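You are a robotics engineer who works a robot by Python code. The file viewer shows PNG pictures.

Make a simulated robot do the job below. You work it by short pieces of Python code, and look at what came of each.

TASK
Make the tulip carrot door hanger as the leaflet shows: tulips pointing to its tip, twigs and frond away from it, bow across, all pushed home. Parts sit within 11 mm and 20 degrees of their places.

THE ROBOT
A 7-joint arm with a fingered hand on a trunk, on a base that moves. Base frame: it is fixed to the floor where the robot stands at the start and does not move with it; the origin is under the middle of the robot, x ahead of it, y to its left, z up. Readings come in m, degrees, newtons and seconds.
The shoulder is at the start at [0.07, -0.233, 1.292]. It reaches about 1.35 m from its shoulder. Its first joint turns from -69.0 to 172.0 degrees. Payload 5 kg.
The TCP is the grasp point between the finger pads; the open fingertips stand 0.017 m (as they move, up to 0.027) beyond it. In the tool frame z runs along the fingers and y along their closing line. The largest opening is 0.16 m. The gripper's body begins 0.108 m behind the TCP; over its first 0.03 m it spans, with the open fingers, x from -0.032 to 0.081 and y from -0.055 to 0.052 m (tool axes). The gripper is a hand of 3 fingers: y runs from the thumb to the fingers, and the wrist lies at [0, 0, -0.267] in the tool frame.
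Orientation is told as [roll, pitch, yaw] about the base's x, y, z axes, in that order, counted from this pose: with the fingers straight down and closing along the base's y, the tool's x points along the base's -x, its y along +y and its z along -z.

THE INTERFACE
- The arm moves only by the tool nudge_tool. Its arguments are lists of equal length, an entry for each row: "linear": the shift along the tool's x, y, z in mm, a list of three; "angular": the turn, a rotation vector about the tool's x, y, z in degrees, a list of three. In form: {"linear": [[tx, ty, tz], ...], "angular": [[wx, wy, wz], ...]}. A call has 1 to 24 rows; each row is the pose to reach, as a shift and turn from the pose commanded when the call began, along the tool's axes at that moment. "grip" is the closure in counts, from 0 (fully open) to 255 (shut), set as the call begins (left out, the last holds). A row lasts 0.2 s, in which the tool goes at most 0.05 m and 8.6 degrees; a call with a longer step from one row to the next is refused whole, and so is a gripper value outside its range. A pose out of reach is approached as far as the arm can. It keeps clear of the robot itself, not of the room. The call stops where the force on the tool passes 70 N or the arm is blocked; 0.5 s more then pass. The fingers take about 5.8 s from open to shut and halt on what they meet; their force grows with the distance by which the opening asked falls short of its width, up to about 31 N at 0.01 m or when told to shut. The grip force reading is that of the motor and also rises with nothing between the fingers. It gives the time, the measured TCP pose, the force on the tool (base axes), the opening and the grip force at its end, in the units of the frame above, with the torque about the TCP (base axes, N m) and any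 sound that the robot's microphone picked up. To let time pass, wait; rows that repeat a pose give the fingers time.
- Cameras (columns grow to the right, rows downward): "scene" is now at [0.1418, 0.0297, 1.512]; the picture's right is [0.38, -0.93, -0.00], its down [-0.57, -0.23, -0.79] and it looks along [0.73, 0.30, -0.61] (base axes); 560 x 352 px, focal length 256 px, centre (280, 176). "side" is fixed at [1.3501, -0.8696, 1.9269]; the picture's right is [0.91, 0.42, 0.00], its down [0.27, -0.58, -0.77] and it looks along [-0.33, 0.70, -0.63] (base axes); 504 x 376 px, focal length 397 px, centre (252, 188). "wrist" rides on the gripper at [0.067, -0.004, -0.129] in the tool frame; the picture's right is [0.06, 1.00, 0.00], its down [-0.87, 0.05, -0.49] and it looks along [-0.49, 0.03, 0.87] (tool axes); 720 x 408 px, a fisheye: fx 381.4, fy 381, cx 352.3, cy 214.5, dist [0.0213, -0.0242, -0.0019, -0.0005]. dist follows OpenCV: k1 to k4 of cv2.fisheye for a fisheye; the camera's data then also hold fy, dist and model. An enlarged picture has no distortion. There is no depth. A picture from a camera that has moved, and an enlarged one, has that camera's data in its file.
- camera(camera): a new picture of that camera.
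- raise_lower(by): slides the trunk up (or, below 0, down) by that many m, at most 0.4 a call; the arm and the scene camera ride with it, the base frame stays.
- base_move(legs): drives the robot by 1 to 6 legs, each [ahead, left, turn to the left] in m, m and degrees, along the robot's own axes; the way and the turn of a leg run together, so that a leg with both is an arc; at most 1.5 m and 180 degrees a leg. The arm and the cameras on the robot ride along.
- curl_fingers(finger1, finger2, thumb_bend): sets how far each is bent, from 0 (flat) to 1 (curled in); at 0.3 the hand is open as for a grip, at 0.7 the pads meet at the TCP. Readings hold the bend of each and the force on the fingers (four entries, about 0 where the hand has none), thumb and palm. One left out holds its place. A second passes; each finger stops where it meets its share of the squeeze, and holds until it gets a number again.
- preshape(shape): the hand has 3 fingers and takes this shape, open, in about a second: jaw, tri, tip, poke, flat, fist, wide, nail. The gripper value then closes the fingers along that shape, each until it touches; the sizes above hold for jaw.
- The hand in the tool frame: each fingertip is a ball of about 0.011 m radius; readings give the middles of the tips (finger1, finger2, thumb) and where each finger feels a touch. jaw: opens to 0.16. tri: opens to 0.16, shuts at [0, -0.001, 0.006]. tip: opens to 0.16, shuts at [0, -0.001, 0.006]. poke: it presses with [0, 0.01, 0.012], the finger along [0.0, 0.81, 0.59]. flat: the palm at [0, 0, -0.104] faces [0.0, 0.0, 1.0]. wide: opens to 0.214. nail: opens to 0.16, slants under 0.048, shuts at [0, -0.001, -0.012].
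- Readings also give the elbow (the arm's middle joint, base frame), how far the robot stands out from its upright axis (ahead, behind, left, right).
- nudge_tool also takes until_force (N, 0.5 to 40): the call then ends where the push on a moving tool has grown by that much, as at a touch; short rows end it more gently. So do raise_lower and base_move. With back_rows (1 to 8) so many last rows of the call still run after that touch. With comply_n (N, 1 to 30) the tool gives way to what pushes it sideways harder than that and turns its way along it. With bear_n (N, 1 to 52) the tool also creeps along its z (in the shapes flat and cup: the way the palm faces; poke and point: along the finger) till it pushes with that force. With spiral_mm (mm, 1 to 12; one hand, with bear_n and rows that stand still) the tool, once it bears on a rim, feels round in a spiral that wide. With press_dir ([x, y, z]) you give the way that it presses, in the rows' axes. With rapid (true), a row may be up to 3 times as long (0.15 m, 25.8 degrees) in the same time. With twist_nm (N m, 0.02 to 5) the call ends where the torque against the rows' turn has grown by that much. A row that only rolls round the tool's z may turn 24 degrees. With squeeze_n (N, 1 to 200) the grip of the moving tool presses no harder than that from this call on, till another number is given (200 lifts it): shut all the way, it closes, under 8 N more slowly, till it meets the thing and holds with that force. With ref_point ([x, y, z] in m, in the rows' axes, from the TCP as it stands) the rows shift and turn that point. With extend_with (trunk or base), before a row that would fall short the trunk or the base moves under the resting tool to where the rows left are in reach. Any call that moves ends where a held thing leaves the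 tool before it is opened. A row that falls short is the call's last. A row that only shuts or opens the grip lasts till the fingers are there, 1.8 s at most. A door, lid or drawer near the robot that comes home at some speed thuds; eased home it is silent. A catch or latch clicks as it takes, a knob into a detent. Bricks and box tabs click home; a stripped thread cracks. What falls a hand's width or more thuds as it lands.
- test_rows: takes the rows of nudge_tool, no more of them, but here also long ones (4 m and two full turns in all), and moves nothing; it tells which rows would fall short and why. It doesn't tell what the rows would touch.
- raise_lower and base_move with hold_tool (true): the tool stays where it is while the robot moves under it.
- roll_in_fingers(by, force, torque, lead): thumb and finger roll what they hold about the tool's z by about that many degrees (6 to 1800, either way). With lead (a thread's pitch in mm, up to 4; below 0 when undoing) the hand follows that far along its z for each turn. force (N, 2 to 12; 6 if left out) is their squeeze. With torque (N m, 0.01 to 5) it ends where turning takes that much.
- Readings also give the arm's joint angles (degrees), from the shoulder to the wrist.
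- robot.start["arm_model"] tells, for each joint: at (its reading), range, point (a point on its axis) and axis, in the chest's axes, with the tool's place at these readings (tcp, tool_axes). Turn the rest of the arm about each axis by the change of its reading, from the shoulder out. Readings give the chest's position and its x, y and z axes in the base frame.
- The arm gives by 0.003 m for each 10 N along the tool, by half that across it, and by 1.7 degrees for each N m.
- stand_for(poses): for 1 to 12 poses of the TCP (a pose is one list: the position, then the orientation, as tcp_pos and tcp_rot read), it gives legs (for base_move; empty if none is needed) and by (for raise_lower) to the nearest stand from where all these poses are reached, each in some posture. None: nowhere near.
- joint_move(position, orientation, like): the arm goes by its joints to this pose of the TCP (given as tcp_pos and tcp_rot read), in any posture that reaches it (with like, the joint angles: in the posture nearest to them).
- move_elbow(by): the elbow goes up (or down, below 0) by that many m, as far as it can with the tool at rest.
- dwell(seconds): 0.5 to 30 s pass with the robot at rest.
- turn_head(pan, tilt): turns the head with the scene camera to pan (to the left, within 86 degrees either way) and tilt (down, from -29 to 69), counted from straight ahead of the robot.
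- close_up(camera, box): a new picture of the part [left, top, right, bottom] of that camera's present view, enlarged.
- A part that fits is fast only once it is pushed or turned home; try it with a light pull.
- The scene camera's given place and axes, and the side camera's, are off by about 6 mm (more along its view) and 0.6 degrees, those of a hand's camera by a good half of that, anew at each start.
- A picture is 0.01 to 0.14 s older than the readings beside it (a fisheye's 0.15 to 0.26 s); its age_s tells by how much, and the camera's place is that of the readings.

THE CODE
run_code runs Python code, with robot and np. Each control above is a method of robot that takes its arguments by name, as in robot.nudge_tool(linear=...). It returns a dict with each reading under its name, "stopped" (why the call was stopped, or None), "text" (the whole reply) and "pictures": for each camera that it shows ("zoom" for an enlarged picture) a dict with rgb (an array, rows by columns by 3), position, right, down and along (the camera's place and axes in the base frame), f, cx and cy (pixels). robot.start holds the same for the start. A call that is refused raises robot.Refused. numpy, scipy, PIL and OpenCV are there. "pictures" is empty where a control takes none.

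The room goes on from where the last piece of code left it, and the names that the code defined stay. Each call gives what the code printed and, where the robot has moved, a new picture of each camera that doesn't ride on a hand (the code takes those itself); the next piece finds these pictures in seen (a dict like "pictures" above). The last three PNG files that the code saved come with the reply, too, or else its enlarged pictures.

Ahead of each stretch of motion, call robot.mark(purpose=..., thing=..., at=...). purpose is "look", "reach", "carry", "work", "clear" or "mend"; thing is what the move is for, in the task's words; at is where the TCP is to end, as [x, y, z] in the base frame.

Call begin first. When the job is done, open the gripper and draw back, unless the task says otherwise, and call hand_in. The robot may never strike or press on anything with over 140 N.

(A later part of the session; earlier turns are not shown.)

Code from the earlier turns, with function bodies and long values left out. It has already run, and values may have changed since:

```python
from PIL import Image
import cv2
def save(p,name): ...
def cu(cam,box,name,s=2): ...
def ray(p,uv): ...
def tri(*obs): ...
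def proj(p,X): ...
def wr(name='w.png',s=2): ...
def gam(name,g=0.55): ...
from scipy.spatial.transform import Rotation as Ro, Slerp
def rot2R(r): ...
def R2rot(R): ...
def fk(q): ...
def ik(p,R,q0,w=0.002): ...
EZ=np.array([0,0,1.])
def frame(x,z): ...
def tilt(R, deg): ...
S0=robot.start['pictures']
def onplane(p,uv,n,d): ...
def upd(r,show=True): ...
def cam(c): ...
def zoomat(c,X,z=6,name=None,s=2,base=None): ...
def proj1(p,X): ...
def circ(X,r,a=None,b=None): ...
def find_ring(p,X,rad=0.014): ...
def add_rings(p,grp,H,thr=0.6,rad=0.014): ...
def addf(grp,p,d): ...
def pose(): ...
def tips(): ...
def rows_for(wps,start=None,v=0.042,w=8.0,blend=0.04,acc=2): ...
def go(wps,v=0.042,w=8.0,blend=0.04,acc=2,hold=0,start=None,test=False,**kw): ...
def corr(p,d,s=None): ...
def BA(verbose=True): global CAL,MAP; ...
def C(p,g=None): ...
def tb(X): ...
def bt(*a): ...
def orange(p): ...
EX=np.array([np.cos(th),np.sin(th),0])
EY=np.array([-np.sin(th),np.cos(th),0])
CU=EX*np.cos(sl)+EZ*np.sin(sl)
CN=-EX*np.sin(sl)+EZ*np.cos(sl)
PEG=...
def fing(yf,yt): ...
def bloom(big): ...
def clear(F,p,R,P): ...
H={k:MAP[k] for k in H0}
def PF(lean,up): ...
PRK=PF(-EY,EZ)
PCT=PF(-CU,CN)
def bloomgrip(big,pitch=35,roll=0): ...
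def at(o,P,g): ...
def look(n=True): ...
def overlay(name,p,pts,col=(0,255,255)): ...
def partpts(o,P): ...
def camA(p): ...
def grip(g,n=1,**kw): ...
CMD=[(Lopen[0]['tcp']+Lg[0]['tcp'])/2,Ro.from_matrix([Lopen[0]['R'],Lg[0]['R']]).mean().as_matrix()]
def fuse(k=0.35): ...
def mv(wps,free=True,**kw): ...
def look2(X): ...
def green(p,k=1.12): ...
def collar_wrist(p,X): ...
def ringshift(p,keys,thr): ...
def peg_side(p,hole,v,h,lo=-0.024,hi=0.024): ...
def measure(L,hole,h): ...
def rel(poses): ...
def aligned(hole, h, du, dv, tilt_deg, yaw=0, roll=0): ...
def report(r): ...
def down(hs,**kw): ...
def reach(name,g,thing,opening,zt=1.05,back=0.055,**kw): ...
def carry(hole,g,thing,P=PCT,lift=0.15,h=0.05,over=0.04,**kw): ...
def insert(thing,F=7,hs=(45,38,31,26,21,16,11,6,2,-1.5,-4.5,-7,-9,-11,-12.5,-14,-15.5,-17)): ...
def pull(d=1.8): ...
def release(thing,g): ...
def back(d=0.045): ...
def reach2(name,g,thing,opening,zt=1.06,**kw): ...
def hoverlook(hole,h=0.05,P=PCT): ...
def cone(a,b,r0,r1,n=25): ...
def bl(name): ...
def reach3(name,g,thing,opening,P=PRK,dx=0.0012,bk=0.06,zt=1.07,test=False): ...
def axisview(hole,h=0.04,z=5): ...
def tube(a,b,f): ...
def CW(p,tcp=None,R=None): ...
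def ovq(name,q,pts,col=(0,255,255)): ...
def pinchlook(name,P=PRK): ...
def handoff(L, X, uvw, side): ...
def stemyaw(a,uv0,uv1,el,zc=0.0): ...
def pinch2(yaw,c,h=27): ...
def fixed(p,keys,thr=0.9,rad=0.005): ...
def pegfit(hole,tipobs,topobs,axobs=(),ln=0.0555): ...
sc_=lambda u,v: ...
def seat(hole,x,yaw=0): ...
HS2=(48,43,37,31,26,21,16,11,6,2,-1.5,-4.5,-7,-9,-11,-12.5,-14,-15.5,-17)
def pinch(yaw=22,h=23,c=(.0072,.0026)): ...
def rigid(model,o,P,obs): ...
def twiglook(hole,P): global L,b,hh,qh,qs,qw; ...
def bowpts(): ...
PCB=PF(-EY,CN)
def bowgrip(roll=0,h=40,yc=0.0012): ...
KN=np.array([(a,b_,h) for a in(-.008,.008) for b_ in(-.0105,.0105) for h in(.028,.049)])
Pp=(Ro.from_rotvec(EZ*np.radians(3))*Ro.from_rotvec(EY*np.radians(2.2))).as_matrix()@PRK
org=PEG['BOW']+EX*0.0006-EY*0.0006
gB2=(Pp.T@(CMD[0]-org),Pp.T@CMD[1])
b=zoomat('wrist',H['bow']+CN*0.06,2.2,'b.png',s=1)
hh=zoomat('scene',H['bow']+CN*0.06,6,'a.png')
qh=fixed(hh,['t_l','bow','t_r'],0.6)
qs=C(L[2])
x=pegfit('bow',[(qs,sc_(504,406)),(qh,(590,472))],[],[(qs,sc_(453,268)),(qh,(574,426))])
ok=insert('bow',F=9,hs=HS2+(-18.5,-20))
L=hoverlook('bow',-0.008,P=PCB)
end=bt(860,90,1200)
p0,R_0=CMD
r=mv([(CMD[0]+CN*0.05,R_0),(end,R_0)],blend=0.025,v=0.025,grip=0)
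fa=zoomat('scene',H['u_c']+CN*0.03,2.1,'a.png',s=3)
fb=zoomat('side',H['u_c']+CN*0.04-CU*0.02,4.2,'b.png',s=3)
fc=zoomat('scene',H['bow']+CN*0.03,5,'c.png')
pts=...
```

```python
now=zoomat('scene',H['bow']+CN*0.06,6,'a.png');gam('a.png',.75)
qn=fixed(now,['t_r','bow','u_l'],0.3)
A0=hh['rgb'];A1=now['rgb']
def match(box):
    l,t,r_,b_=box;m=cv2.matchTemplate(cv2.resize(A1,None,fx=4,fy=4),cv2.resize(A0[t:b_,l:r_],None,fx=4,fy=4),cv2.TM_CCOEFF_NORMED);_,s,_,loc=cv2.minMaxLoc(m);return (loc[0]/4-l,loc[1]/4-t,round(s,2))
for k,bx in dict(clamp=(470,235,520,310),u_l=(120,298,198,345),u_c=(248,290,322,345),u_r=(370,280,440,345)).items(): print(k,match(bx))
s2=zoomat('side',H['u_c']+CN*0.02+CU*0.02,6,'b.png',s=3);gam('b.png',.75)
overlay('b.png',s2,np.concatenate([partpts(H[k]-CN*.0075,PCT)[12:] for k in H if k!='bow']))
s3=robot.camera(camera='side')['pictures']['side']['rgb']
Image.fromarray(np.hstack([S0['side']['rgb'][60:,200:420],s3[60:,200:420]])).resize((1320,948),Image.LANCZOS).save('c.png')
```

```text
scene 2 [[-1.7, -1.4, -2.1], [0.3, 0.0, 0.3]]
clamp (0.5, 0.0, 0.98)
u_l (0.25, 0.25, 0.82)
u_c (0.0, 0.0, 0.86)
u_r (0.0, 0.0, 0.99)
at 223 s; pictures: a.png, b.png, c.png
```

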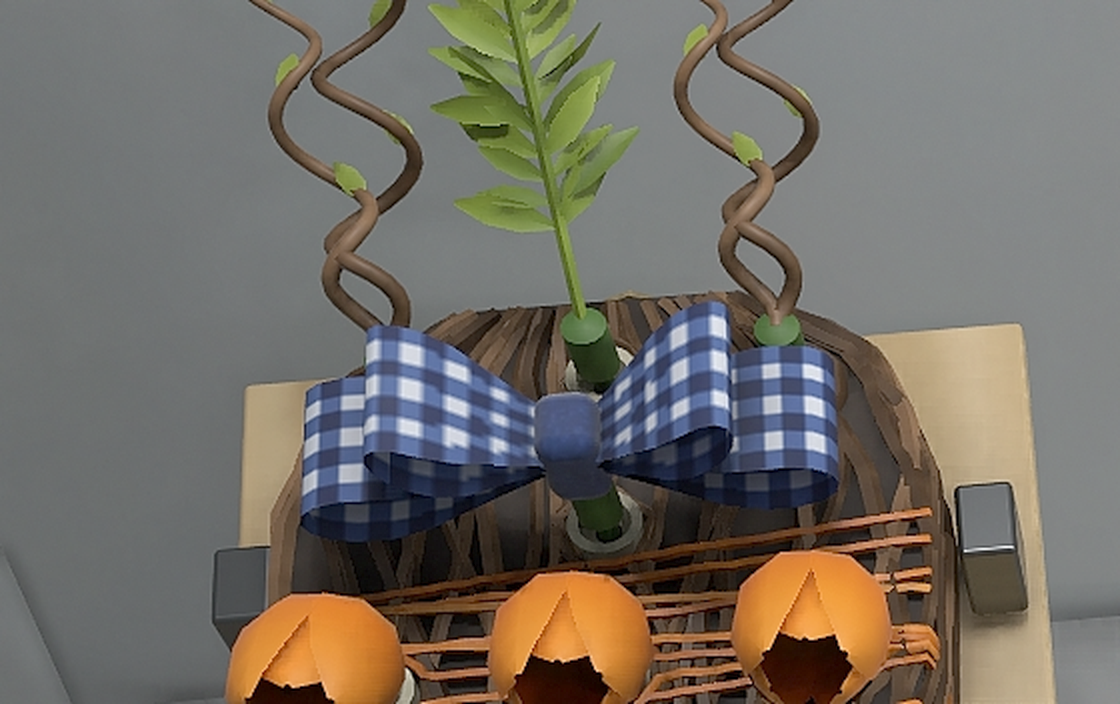

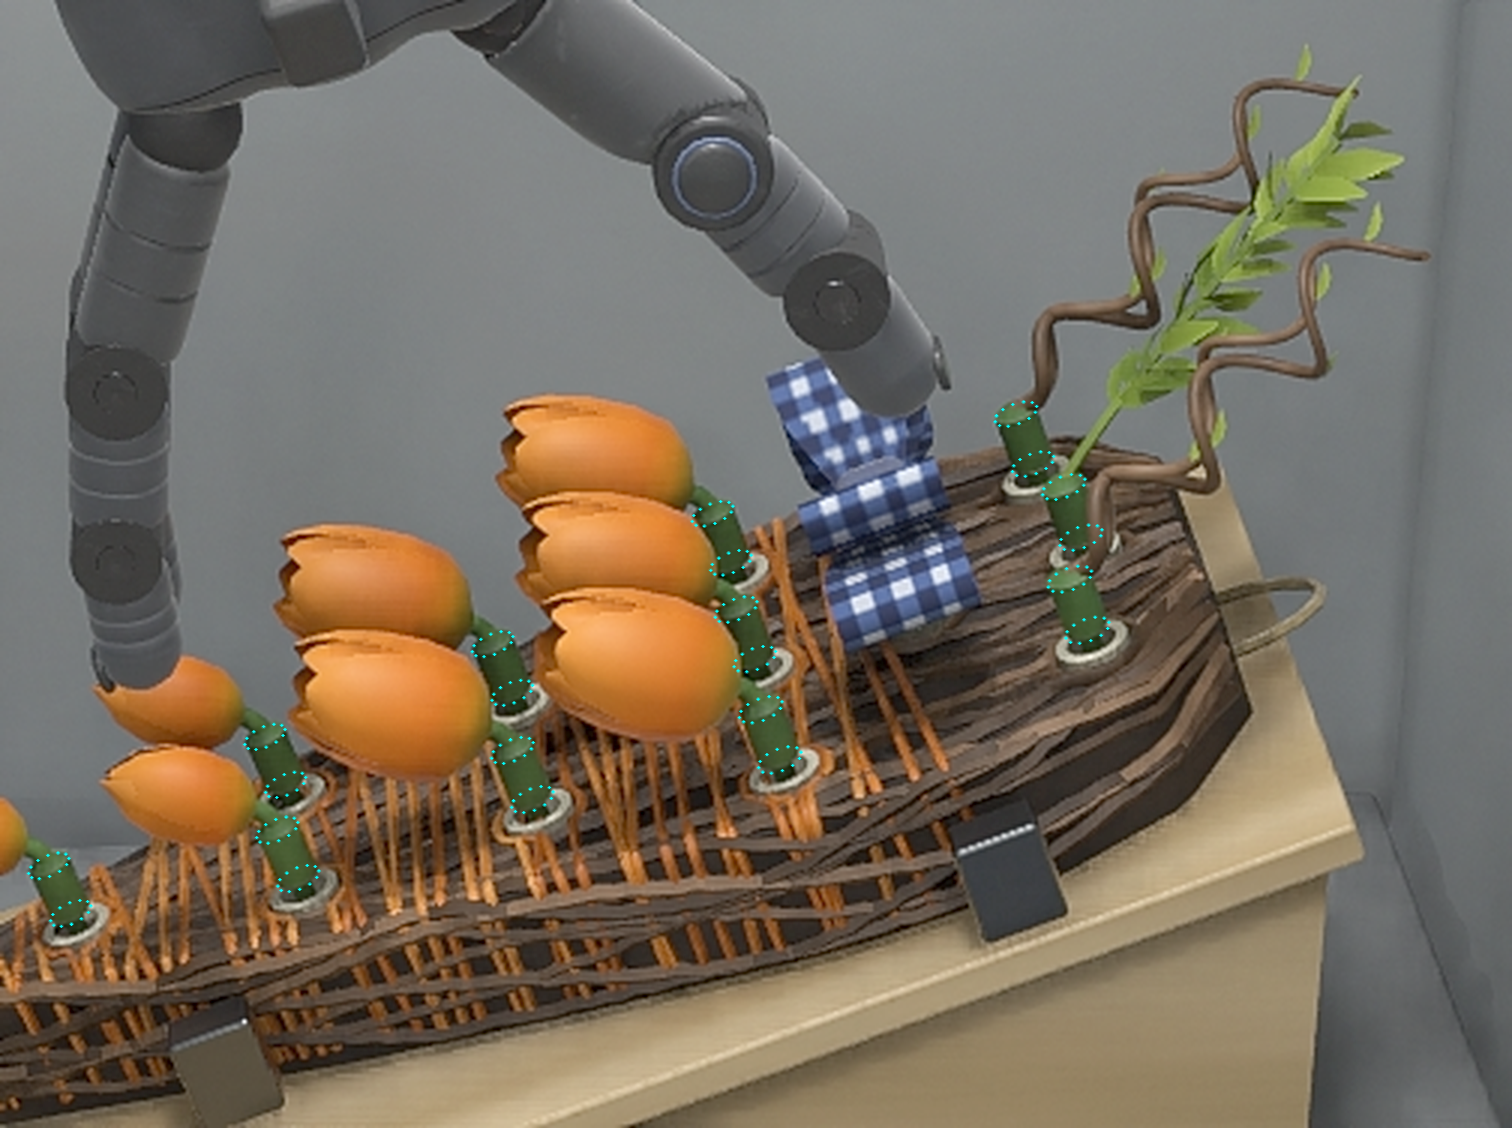

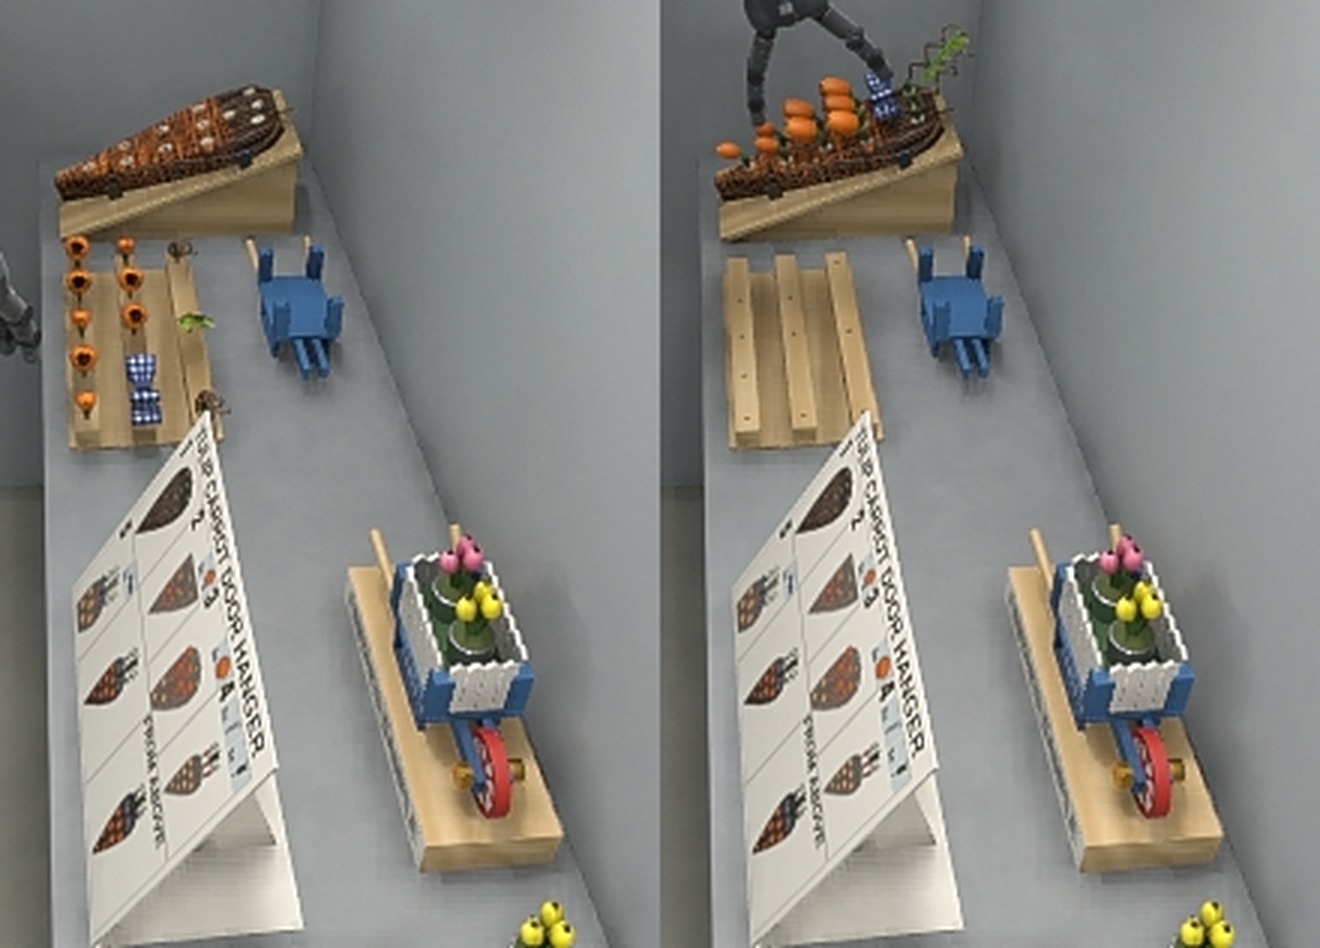

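Request:
hand_in()

```text
Handed in.
```

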